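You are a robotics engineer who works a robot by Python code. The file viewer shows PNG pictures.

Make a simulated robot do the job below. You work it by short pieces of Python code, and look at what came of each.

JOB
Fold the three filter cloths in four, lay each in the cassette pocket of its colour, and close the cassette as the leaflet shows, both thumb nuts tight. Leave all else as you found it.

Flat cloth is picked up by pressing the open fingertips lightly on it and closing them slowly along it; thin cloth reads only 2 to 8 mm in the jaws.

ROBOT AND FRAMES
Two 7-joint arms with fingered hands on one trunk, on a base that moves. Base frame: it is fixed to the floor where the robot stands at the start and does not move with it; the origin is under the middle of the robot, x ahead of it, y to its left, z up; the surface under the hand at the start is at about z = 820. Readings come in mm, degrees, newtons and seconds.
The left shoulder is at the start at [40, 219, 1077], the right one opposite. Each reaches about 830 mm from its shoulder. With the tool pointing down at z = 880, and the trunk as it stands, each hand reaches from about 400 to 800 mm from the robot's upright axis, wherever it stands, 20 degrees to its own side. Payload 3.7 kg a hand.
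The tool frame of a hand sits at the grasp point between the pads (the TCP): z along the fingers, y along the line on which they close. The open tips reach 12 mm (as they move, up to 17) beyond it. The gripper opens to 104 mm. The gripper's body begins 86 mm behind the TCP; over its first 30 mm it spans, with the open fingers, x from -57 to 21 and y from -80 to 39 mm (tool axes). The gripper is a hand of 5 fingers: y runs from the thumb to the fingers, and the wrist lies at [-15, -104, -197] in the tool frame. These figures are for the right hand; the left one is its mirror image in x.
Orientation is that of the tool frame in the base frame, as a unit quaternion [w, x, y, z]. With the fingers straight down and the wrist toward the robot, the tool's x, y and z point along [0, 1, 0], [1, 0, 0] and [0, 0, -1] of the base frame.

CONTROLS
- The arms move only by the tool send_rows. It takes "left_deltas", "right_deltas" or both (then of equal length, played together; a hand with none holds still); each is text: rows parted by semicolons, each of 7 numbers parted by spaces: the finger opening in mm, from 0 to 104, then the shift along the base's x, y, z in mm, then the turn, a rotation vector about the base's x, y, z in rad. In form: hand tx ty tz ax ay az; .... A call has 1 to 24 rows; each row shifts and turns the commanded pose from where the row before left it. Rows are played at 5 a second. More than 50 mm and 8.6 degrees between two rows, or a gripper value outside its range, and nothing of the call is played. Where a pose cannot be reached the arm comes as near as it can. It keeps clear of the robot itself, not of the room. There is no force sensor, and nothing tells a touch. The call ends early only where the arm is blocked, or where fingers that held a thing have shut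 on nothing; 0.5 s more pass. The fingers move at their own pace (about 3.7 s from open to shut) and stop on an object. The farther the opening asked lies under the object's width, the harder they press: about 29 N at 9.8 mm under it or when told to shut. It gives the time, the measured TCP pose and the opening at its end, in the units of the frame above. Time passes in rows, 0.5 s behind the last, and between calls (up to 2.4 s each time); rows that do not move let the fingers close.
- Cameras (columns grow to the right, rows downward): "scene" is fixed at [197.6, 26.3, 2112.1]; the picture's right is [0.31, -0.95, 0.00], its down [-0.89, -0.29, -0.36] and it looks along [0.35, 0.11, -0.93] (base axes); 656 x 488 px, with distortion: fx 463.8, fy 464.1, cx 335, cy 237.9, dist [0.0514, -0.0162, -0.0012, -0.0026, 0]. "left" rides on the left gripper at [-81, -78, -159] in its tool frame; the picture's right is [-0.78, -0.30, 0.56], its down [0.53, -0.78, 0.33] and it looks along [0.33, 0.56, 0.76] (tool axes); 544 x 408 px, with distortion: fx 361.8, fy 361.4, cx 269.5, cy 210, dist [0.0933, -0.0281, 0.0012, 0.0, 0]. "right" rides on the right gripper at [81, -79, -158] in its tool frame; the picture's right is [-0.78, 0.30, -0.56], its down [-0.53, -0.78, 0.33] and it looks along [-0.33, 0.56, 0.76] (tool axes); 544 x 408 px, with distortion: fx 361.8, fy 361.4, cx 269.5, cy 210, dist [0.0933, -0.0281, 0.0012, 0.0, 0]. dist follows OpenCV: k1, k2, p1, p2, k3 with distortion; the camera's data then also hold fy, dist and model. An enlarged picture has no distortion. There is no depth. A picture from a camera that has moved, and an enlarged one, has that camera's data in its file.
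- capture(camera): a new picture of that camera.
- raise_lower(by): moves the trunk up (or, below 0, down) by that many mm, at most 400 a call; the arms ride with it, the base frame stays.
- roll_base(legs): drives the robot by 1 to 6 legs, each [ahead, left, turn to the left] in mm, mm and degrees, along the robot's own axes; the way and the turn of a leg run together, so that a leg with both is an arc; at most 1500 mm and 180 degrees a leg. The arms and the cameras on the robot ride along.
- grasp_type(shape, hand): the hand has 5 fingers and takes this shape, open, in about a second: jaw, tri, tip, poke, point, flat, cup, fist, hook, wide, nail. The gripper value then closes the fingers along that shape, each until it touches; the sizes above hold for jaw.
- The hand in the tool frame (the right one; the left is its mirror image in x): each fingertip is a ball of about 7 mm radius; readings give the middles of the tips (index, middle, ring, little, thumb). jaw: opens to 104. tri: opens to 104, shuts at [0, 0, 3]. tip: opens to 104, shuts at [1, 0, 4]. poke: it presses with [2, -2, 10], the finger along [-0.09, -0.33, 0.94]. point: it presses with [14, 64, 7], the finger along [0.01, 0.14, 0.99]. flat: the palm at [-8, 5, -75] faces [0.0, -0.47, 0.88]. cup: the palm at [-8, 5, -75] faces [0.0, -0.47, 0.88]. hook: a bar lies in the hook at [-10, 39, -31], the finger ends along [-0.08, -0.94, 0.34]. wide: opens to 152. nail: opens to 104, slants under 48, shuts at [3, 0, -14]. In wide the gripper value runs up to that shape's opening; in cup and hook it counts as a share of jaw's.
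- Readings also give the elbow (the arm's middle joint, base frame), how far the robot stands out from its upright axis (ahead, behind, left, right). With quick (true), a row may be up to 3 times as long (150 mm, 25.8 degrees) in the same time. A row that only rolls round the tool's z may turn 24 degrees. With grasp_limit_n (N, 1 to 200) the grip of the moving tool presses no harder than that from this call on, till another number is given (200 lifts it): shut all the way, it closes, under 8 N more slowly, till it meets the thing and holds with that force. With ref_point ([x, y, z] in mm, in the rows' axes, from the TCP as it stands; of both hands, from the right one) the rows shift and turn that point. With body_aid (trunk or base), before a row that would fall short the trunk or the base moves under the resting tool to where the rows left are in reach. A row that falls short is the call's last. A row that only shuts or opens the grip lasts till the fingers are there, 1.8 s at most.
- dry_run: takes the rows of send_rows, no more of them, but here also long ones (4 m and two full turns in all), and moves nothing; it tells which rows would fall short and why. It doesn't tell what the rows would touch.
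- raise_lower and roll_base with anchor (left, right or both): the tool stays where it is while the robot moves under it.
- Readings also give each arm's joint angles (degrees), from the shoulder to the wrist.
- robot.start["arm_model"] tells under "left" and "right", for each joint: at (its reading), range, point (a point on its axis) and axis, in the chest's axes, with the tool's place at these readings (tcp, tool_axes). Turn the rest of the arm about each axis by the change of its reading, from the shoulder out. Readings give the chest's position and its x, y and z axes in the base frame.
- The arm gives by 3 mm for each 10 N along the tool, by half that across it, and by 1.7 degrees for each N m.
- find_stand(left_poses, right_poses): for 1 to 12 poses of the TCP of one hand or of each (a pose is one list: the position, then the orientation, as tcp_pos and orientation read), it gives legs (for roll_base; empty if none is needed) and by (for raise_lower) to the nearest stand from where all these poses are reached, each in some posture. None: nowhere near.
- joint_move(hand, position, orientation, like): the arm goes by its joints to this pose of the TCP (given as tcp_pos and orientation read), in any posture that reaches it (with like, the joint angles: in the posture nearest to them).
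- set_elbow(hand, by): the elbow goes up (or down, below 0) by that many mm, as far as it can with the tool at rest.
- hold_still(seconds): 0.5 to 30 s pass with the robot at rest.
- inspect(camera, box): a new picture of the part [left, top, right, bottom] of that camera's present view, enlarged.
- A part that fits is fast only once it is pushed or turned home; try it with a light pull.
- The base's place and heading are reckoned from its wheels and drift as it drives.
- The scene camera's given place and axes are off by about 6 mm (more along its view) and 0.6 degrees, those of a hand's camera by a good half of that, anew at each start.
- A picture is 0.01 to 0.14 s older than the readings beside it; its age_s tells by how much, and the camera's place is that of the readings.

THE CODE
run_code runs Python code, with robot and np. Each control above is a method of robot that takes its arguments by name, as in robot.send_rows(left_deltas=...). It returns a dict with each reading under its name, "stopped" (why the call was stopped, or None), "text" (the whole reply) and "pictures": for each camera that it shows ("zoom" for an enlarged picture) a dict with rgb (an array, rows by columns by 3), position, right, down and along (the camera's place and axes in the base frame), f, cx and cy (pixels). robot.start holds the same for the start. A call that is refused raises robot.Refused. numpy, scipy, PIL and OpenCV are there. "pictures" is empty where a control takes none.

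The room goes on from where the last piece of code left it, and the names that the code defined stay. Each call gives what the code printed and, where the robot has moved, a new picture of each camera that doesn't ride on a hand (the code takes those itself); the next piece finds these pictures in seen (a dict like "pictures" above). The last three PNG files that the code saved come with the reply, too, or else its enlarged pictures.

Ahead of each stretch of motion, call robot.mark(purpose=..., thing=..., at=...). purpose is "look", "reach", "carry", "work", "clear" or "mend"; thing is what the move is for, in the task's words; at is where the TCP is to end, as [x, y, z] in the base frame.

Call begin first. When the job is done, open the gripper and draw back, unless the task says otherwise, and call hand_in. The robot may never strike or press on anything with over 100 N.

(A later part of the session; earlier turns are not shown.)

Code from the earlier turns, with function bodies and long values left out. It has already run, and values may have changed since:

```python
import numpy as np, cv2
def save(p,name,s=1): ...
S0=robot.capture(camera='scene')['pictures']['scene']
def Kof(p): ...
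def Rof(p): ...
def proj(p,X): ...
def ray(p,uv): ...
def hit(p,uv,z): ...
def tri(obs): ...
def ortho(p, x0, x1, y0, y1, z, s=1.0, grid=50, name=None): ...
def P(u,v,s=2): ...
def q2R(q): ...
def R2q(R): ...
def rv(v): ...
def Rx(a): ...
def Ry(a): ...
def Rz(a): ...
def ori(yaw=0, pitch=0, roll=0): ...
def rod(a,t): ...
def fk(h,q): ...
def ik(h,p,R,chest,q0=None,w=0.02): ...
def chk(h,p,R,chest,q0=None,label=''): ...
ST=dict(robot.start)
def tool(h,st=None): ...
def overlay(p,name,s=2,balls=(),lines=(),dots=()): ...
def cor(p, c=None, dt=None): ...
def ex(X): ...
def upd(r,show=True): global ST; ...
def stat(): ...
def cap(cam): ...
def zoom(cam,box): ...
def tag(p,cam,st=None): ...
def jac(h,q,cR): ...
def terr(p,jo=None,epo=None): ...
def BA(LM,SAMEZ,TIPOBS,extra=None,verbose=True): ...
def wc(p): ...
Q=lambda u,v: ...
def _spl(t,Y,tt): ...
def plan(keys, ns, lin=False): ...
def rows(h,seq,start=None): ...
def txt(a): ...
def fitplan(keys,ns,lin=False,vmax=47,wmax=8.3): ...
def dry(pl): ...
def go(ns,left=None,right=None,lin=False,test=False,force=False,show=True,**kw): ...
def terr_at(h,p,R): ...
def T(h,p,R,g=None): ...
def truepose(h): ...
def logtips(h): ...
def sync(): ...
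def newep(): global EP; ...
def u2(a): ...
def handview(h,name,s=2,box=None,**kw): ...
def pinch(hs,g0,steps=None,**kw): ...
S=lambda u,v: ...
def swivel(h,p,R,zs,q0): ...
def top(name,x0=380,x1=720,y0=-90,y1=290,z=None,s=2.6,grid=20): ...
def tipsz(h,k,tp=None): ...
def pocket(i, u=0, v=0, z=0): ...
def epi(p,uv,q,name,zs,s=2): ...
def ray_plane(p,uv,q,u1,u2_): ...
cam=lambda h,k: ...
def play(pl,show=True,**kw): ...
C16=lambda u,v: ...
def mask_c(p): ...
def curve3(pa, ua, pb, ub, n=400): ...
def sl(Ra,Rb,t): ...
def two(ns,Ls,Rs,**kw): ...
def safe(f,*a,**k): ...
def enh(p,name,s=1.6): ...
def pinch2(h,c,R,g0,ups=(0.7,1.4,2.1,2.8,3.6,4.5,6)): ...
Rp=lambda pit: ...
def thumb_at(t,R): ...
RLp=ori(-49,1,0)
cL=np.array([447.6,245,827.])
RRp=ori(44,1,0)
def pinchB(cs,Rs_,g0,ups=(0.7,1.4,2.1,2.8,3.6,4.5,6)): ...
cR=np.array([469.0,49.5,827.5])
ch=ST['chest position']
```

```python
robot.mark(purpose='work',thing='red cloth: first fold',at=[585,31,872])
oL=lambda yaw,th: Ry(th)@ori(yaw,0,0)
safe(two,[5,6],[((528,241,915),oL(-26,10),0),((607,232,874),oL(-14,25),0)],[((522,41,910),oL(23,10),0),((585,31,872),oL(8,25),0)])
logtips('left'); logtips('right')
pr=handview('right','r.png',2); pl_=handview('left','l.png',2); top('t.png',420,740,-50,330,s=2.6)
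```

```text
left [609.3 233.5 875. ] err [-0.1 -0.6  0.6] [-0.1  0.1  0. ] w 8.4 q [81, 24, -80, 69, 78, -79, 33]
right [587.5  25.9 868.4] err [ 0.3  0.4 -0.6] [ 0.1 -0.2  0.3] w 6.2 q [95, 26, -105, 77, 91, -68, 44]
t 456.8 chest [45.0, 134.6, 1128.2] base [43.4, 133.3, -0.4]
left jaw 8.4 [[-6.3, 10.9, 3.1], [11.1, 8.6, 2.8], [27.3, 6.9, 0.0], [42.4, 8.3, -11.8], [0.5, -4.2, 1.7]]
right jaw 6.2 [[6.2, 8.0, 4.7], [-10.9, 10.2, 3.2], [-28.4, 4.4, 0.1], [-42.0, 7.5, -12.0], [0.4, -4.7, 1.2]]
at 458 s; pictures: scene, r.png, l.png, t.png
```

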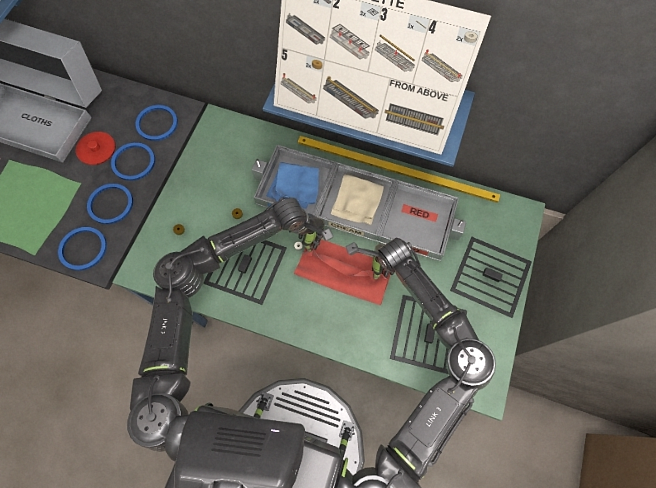

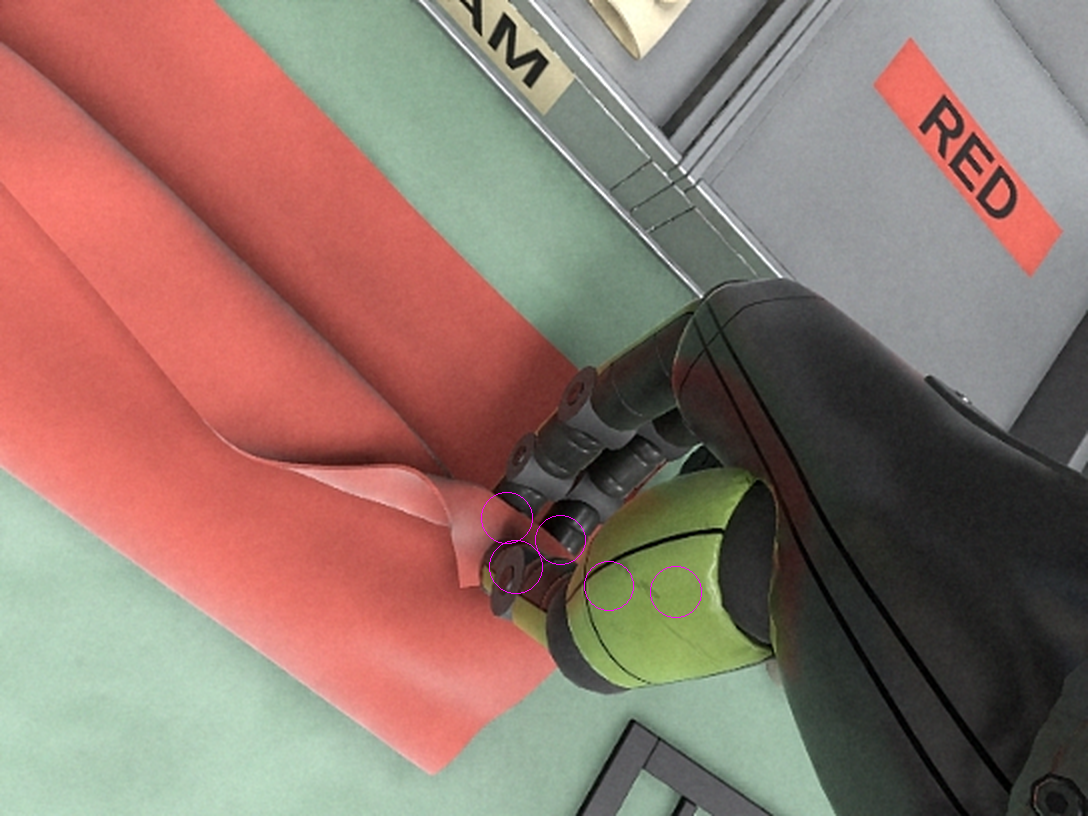

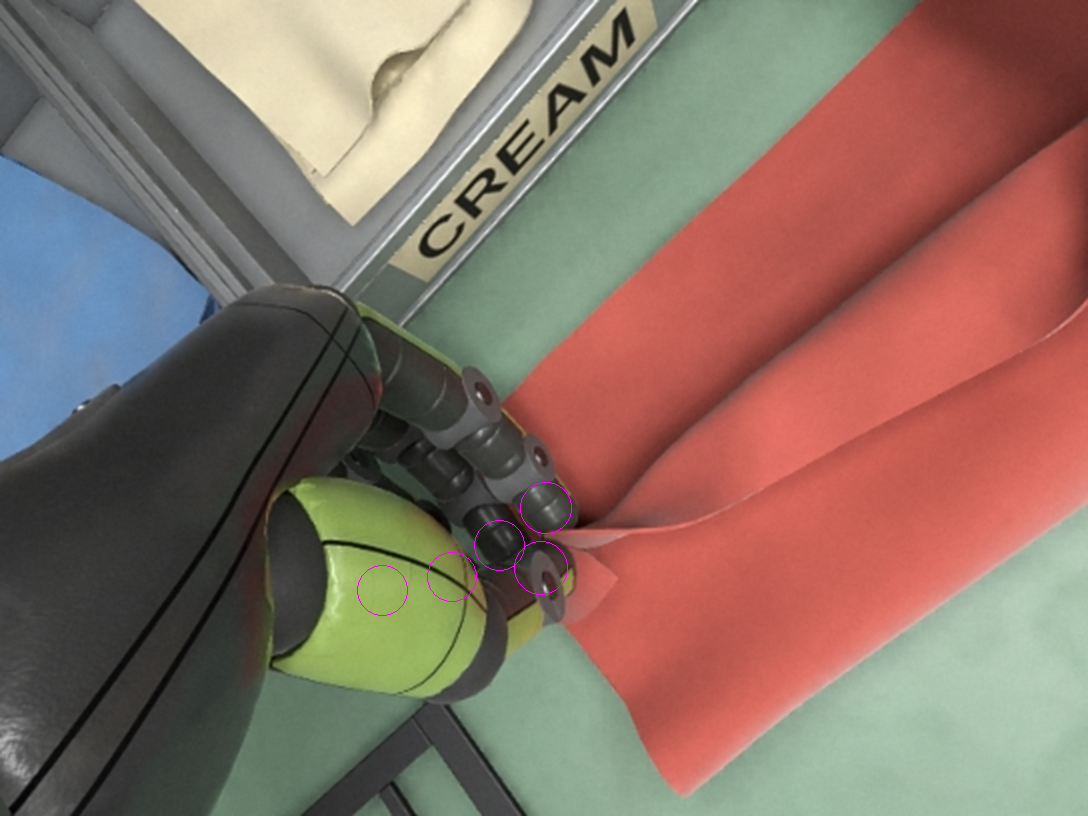

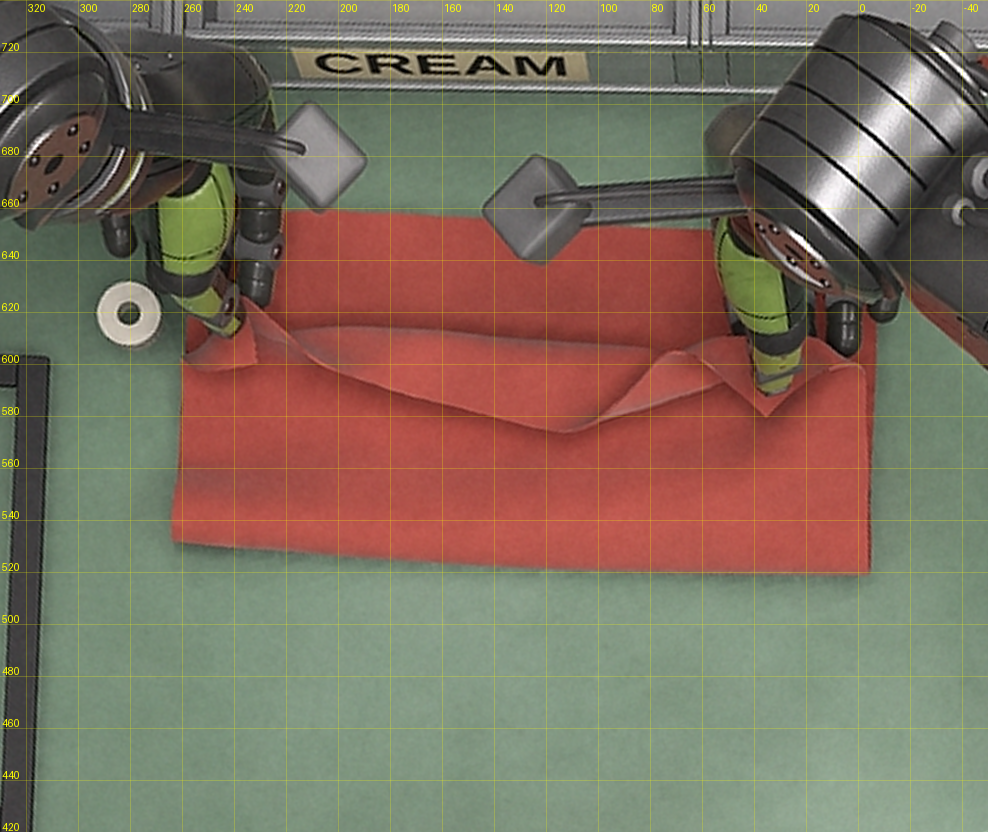

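```python
safe(two,[4],[((621,235.5,847),oL(-10,31),0)],[((598,29.5,847),oL(2,33),0)])
logtips('left'); logtips('right')
pr=handview('right','r.png',2); pl_=handview('left','l.png',2); top('t.png',420,740,-50,330,s=2.6)
```

```text
left [623.6 237.1 848.1] err [ 0.3 -0.6  0.8] [-0.1 -0.1 -0.2] w 8.4 q [80, 17, -80, 54, 80, -81, 28]
right [600.1  23.3 843.7] err [-0.  -0.4 -0.6] [-0.  -0.1 -0.1] w 6.2 q [91, 18, -105, 60, 96, -74, 40]
t 460.1 chest [45.3, 134.6, 1128.2] base [43.4, 133.3, -0.4]
left jaw 8.4 [[-6.3, 10.9, 3.1], [11.1, 8.6, 2.8], [27.3, 6.9, 0.0], [42.4, 8.3, -11.8], [0.5, -4.2, 1.7]]
right jaw 6.2 [[6.2, 8.0, 4.7], [-10.9, 10.2, 3.2], [-28.4, 4.4, 0.1], [-42.0, 7.5, -12.0], [0.4, -4.7, 1.2]]
at 460 s; pictures: scene, r.png, l.png, t.png
```

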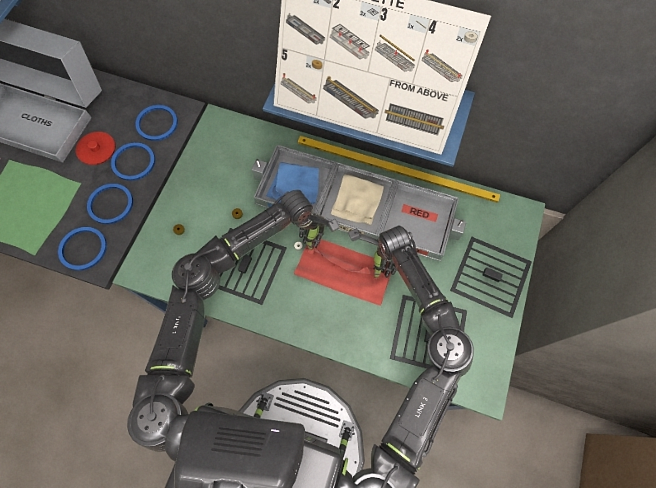

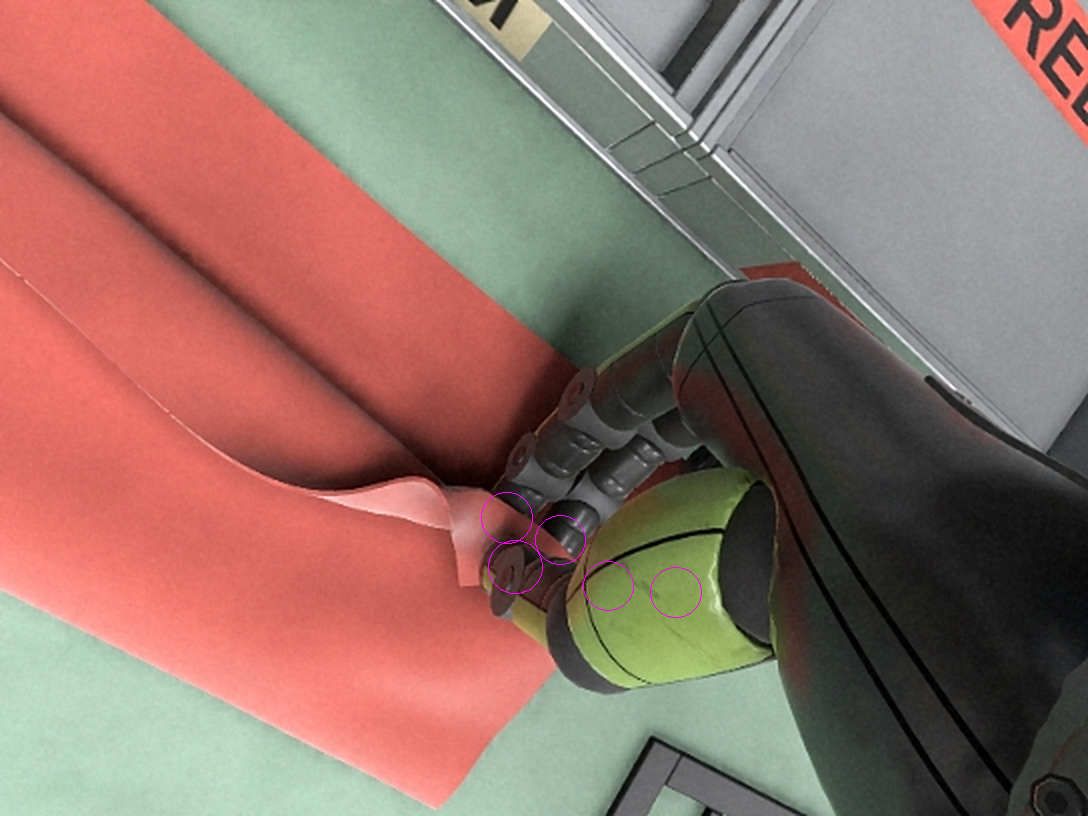

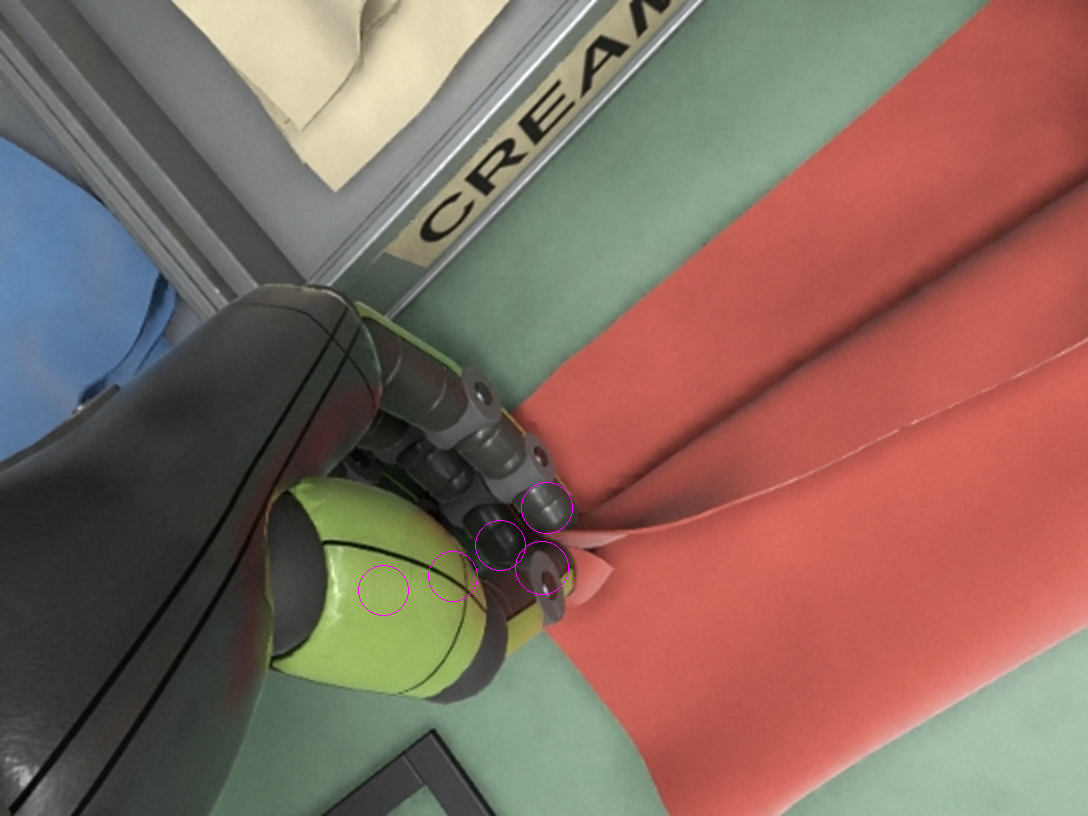

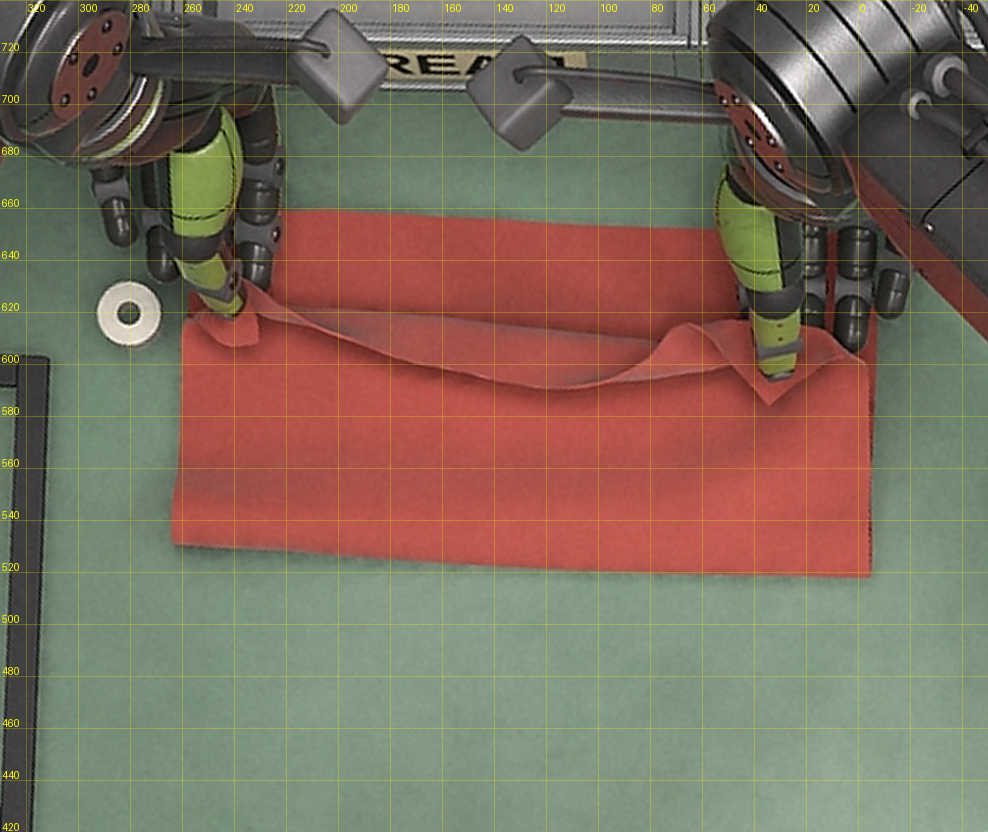

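```python
robot.mark(purpose='clear',thing='red cloth',at=[590,-25,895])
safe(two,[3,3,4],[((622,235.5,848),oL(-10,31),22),((627,258,861),oL(-11,29),24),((610,300,905),oL(-20,15),30)],[((599,29.5,848),oL(2,33),22),((605,6,861),oL(3,31),24),((588,-25,905),oL(20,15),34)])
pr=handview('right','r.png',2); pl_=handview('left','l.png',2); top('t.png',420,740,-50,330,s=2.6)
```

```text
left [612.5 301.7 905.9] err [ 0.3 -0.5  0.4] [ 0.  -0.1 -0.1] w 30.1 q [81, 38, -77, 82, 77, -73, 25]
right [590.4 -30.9 902. ] err [ 0.6 -0.7  0.3] [ 0.3 -0.2  0.1] w 31.9 q [97, 40, -103, 87, 89, -60, 30]
t 463.3 chest [44.3, 134.4, 1128.2] base [43.4, 133.3, -0.4]
at 463 s; pictures: scene, r.png, l.png, t.png
```

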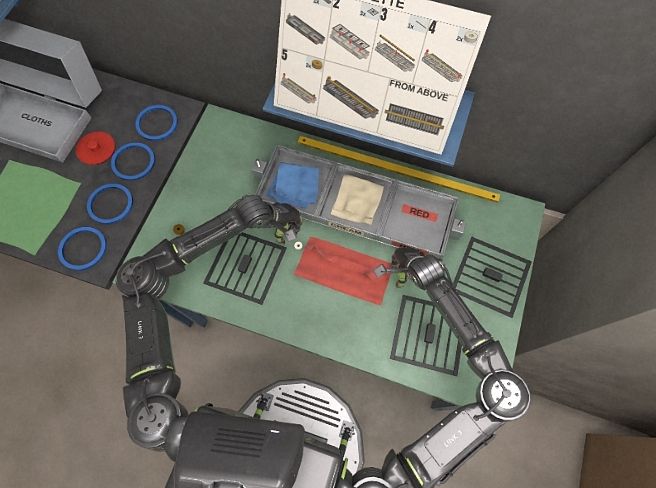

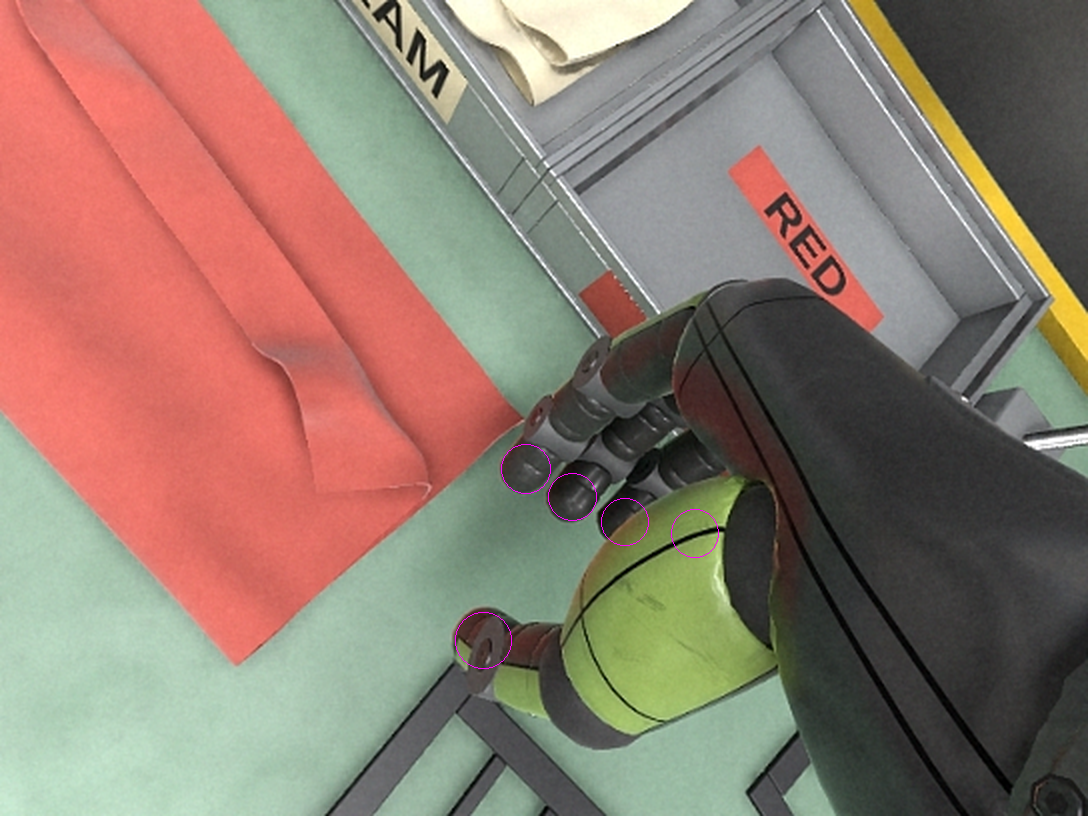

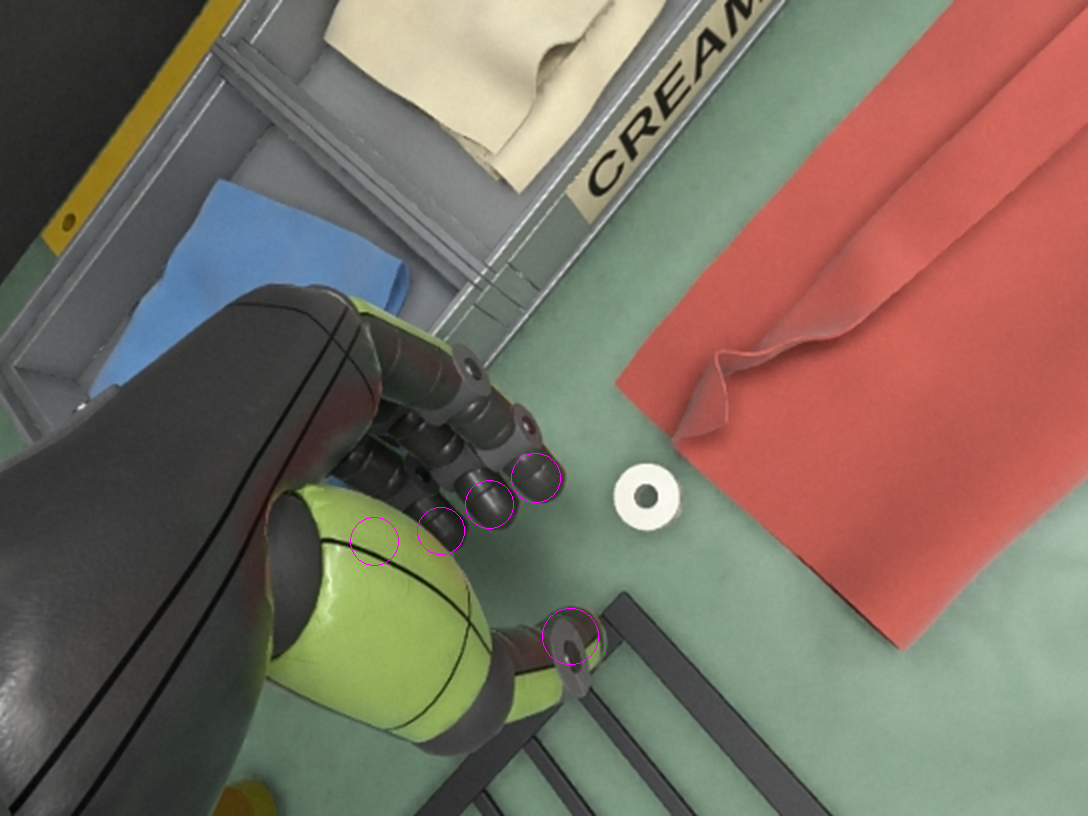

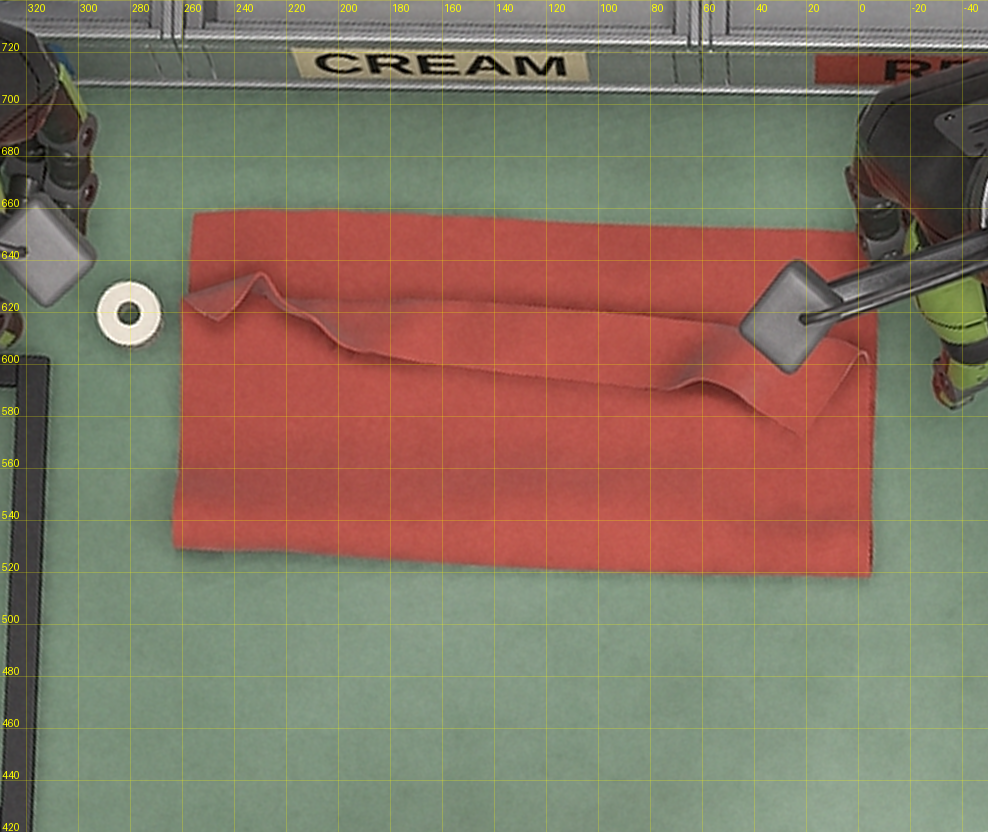

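```python
r=robot.hold_still(seconds=2); upd(r,False)
plz=zoom('left',[290,90,480,240]); save(plz,'lz.png',2)
prz=zoom('right',[60,110,280,280]); save(prz,'rz.png',2)
pt=top('t.png',540,700,-30,290,s=4)
```

```text
at 465 s; pictures: scene, lz.png, rz.png, t.png
```

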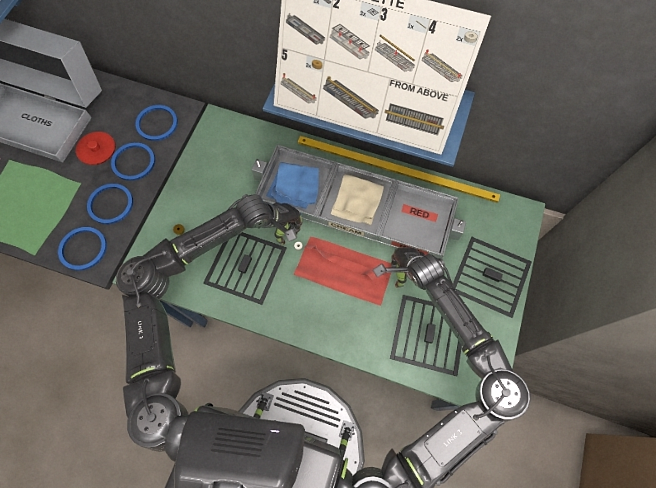

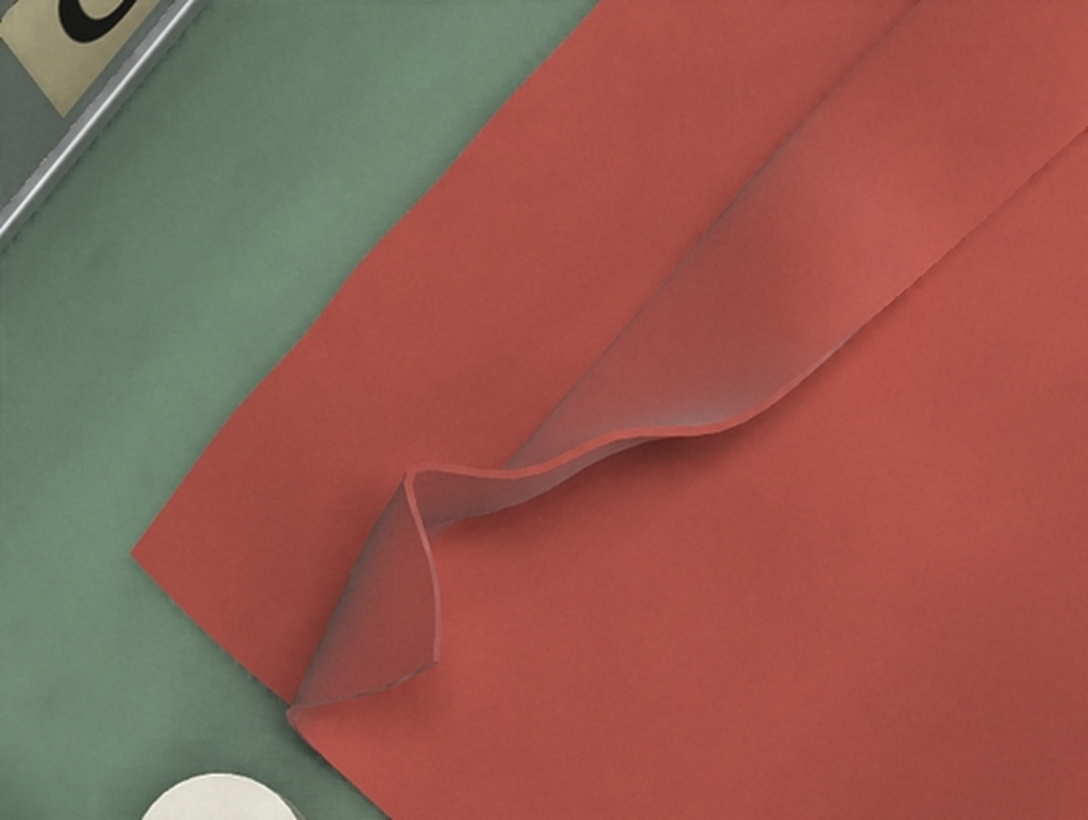

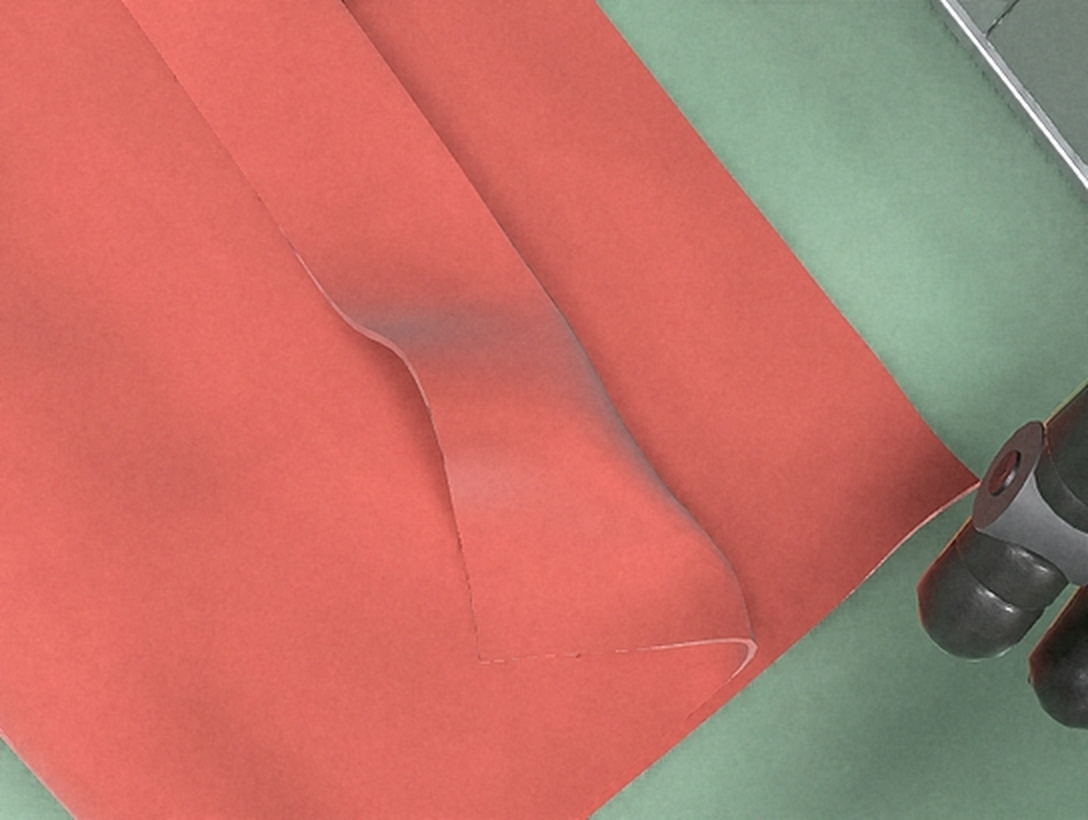

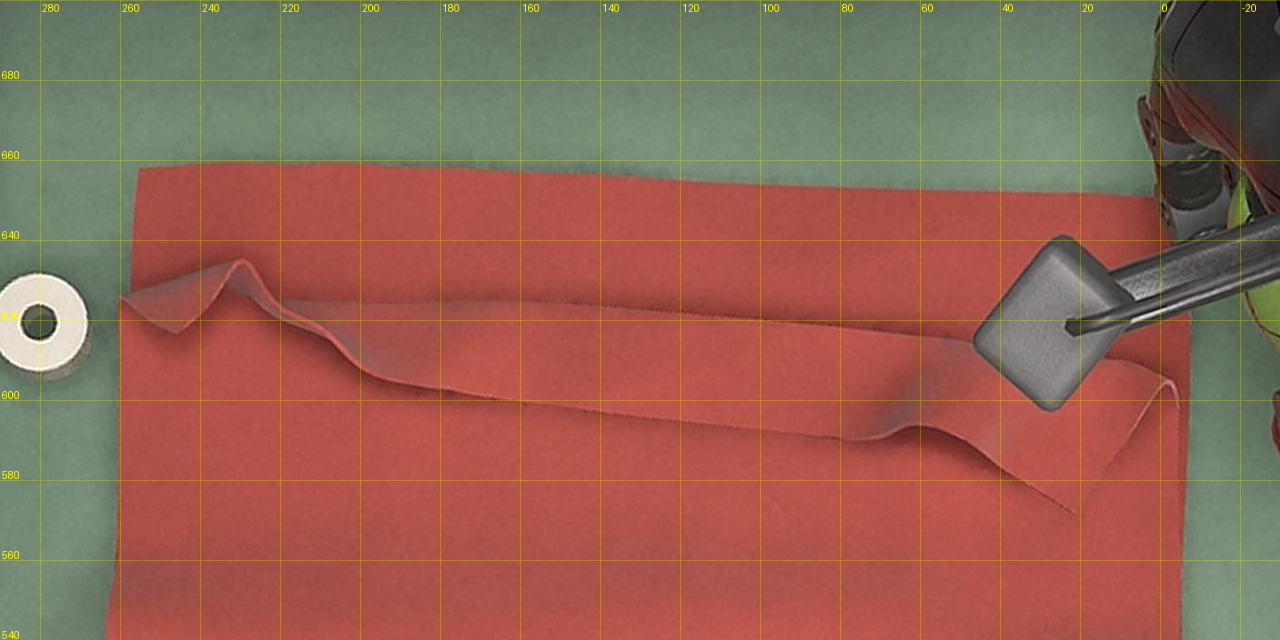

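```python
uv=proj(wc(S0),np.array([[615,215,825.],[595,50,825.]])); print(uv)
pa=zoom('scene',[uv[0,0]-24,uv[0,1]-18,uv[0,0]+24,uv[0,1]+18]); save(pa,'a.png',1.6)
pb=zoom('scene',[uv[1,0]-24,uv[1,1]-18,uv[1,0]+24,uv[1,1]+18]); save(pb,'b.png',1.6)
```

```text
[[318.29737149 252.10973911]
 [369.81616067 274.57200772]]
at 465 s; pictures: a.png, b.png
```

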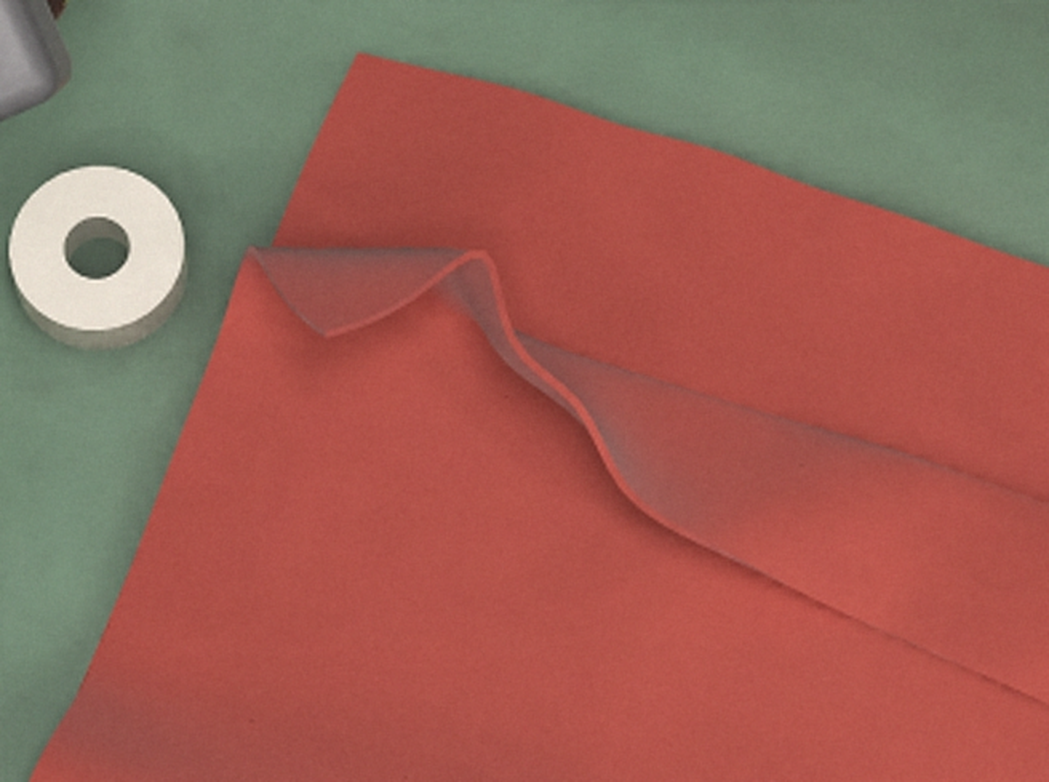

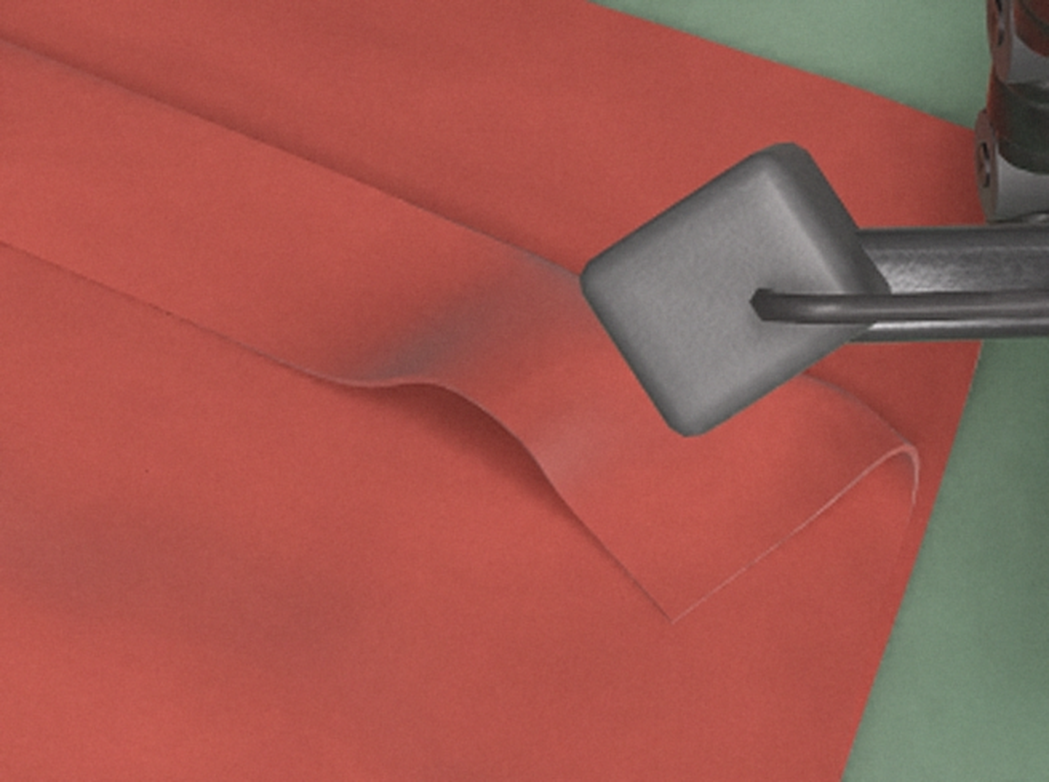

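```python
print('left end')
print('corner bottom',tri([(wc(plz),P(131,552)),(wc(pa),S(358,53))]))
print('tip',tri([(wc(plz),P(437,662)),(wc(pa),S(327,335))]))
print('loop',tri([(wc(plz),P(288,712)),(wc(pa),S(252,248))]))
print('apex',tri([(wc(plz),P(410,473)),(wc(pa),S(480,254))]))
ub=[S(*u) for u in [(480,254),(497,295),(515,350),(550,383),(585,420),(612,470),(640,505),(700,545),(830,607),(1040,700)]]
for r in curve3(wc(plz),[P(*u) for u in [(500,473),(560,460),(620,435),(700,432),(760,410),(860,333),(1000,203)]],wc(pa),ub): print(r)
print('right end')
print('tip',tri([(wc(prz),P(481,661)),(wc(pb),S(672,622))]))
print('loop',tri([(wc(prz),P(752,642)),(wc(pb),S(905,447))]))
ub=[S(*u) for u in [(0,241),(150,305),(300,368),(355,383),(420,381),(465,397),(520,443),(560,495),(672,622)]]
for r in curve3(wc(prz),[P(*u) for u in [(200,110),(290,245),(340,310),(380,340),(410,367),(435,425),(455,510)]],wc(pb),ub): print(r)
```

```text
left end
corner bottom (array([653.6, 253. , 830.2]), array([0.5, 0.5]))
tip (array([606.7, 239.9, 849.9]), array([0.5, 0.5]))
loop (array([620.4, 256.1, 835.7]), array([0.7, 0.7]))
apex (array([624. , 224.2, 850.3]), array([0.6, 0.6]))
(array([615.5, 218.1, 852.3]), array([0., 0.]))
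(array([608.8, 214.2, 861.1]), array([0.1, 0.1]))
(array([605.2, 208.5, 862.6]), array([0., 0.]))
(array([602.9, 199.5, 843. ]), array([0., 0.]))
(array([598. , 195.1, 849.5]), array([0., 0.]))
(array([587.9, 192.9, 888.1]), array([0., 0.]))
(array([578.6, 191.3, 929.3]), array([0., 0.]))
right end
tip (array([569.8,  21. , 823.6]), array([0.6, 0.6]))
loop (array([595.5,  -1.2, 846.7]), array([0.3, 0.3]))
(array([590.4, 105.6, 826.4]), array([0., 0.]))
(array([587.2,  82.8, 828.5]), array([0.1, 0.1]))
(array([584. ,  69.2, 840. ]), array([0., 0.]))
(array([583.1,  61.1, 850.7]), array([0., 0.]))
(array([585.7,  57.3, 841.7]), array([0., 0.]))
(array([584.3,  49.8, 836.5]), array([0.1, 0.1]))
(array([580.7,  39.5, 825.6]), array([0., 0.]))
at 465 s; pictures: none, as the robot has not moved
```

```python
THL=np.array([0.5,-25.9,3.3])
def thumbL(t,R): return np.array(t,float)-R@THL
Rp=ori(-45,28,0)
robot.mark(purpose='mend',thing='red cloth: turned-back hem',at=[648,205,855])
go([6,3,3,2],left=[T('left',thumbL(t,Rp),Rp,36) for t in [(580,236,866),(594,229,838.5),(618,226,838),(634,221,838.5)]])
pl_=handview('left','l.png',2); pr=handview('right','r.png',2); top('t.png',500,720,-30,310,s=3.5)
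```

```text
left [652.2 207.6 854.4] err [ 1.  -0.6  0.8] [ 0.3  0.1 -0.4] w 36.0 q [66, 41, -80, 87, 68, -18, 4]
right [590.6 -30.4 901.3] err [ 0.8 -0.2 -0.4] [0.2 0.1 0. ] w 31.9 q [97, 40, -103, 87, 89, -60, 30]
t 469.1 chest [44.4, 134.6, 1128.9] base [43.4, 133.3, -0.4]
at 470 s; pictures: scene, l.png, r.png, t.png
```

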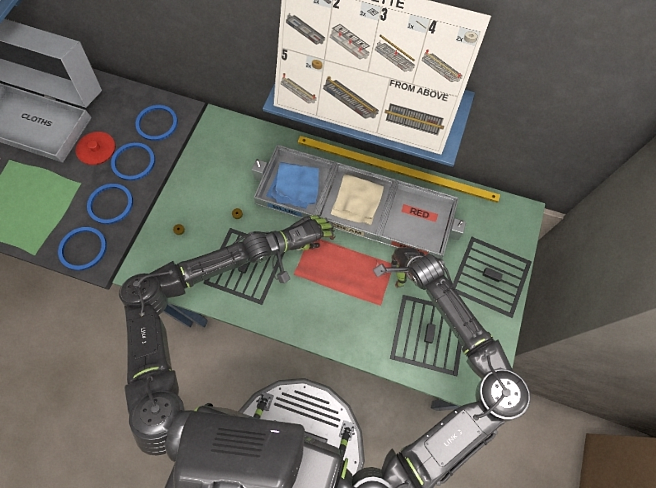

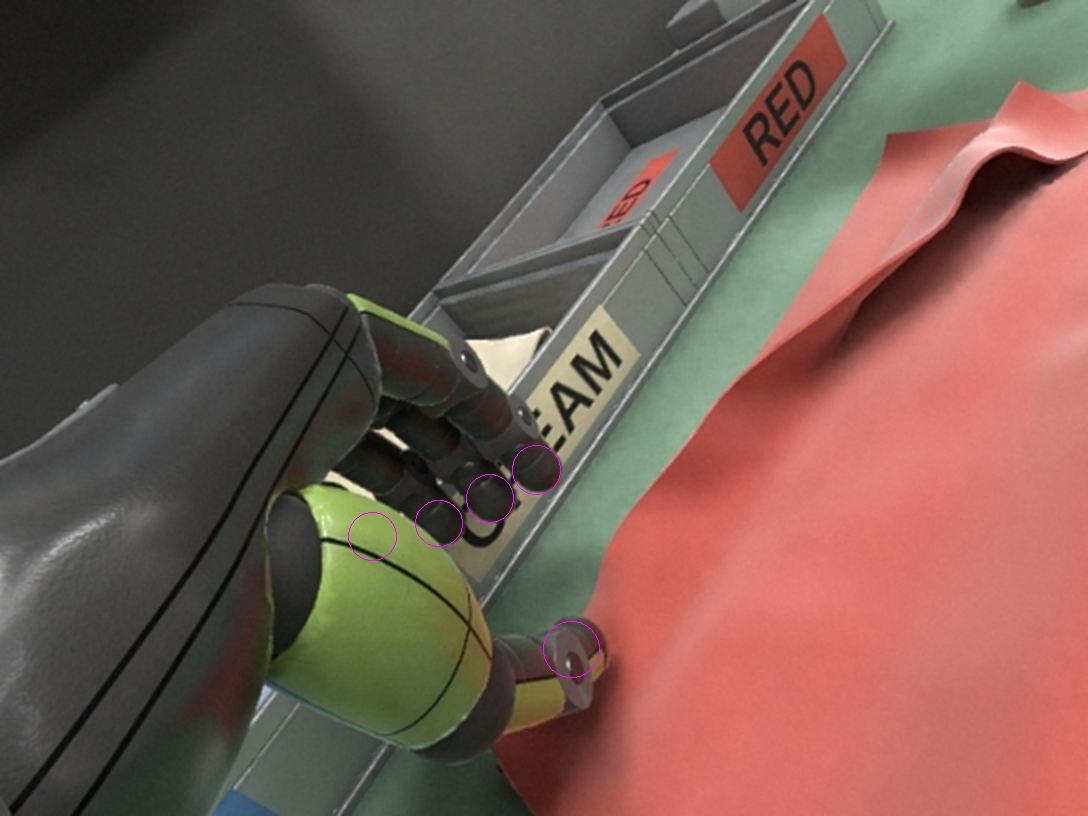

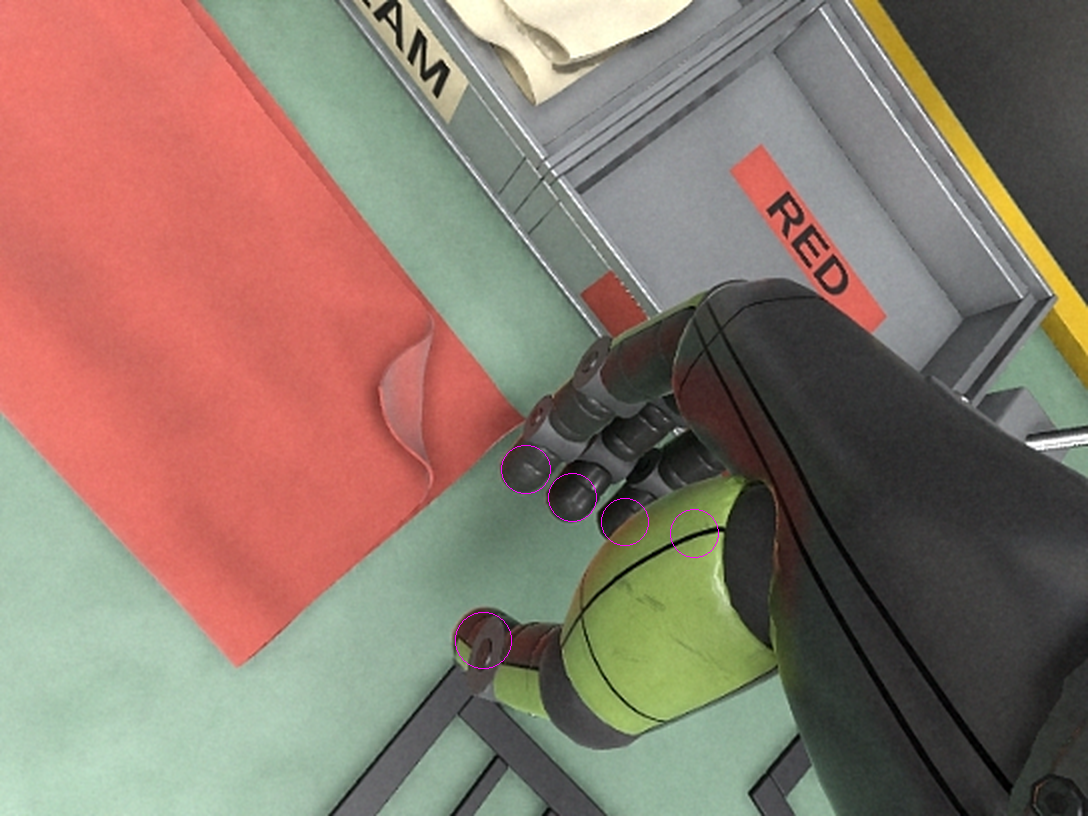

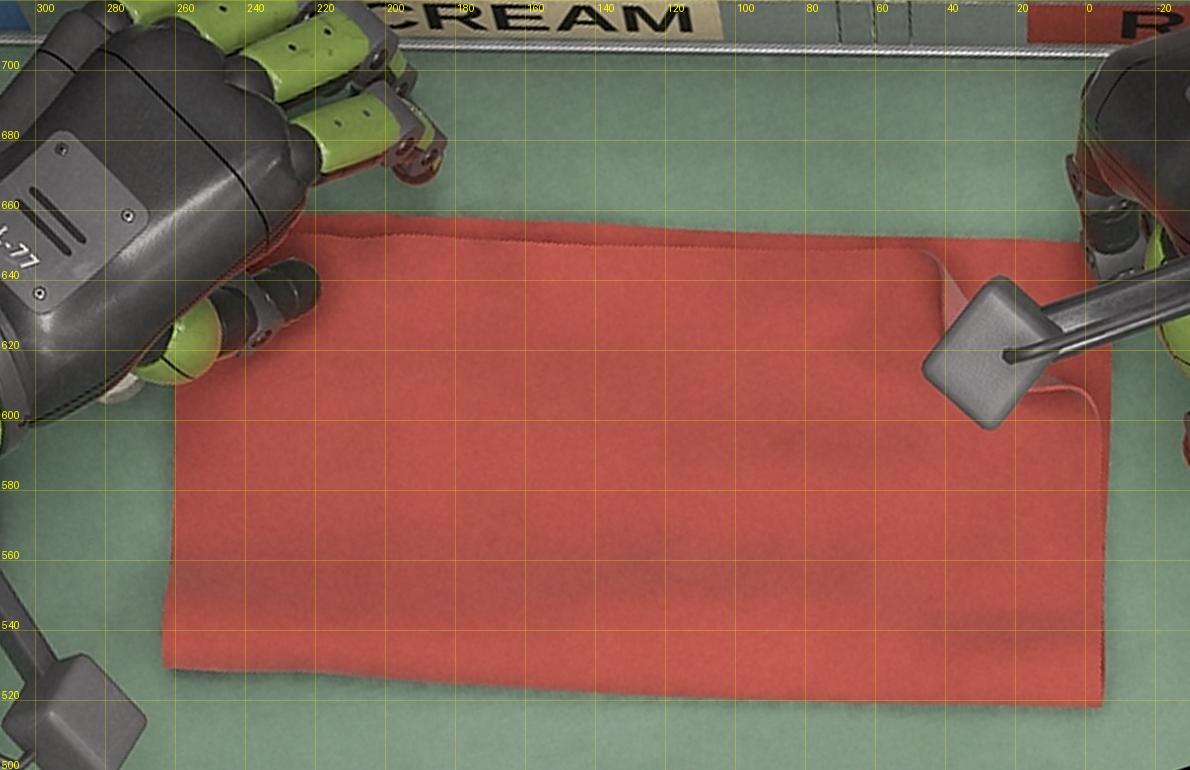

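```python
plz=zoom('left',[420,20,544,130]); save(plz,'lz.png',2)
ub=[P(*u) for u in [(790,340),(860,297),(940,228),(975,170),(1005,148),(1040,160),(1070,163),(1086,153)]]
for r in curve3(wc(pr),[P(*u) for u in [(432,325),(415,348),(395,362),(378,387),(385,425),(410,452),(432,475)]],wc(pl_),ub): print(r)
print(hit(wc(pr),P(378,387),830),hit(wc(pr),P(378,387),840),hit(wc(pr),P(378,387),850))
```

```text
(array([656.5,  45.7, 793.5]), array([0.2, 0.2]))
(array([641.1,  41.9, 800.5]), array([0.2, 0.2]))
(array([627.8,  41.7, 808.3]), array([0.2, 0.2]))
(array([612.8,  37.4, 818.4]), array([0.1, 0.1]))
(array([603.5,  24.7, 824.7]), array([0., 0.]))
(array([605.7,  11.1, 818.8]), array([0.1, 0.1]))
(array([609.2,  -1.8, 808.5]), array([0., 0.]))
[609.20239156  36.72127166 830.        ] [606.19098688  36.1434679  840.        ] [603.1795822   35.56566415 850.        ]
at 470 s; pictures: lz.png
```

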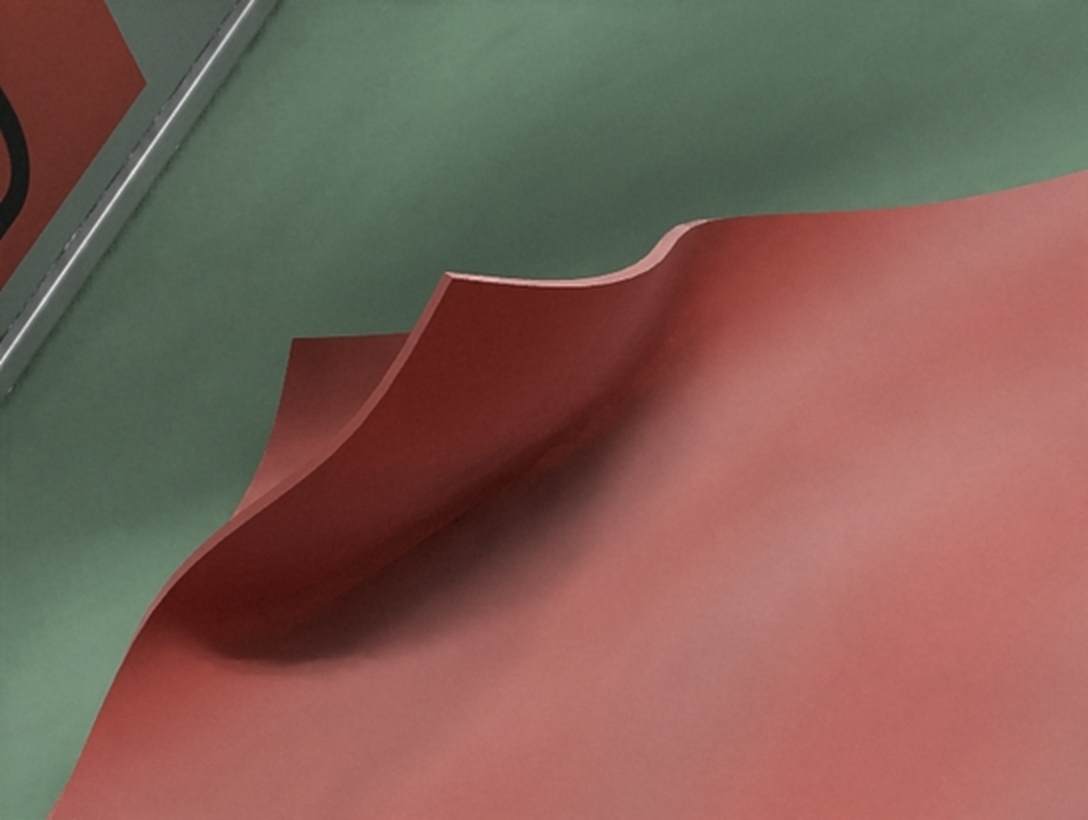

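```python
plz=zoom('left',[420,20,544,130]); save(plz,'lz.png',2)
prz=zoom('right',[130,130,290,280]); save(prz,'rz.png',2)
top('t.png',500,720,-30,310,s=3.5);
```

```text
at 470 s; pictures: lz.png, rz.png, t.png
```

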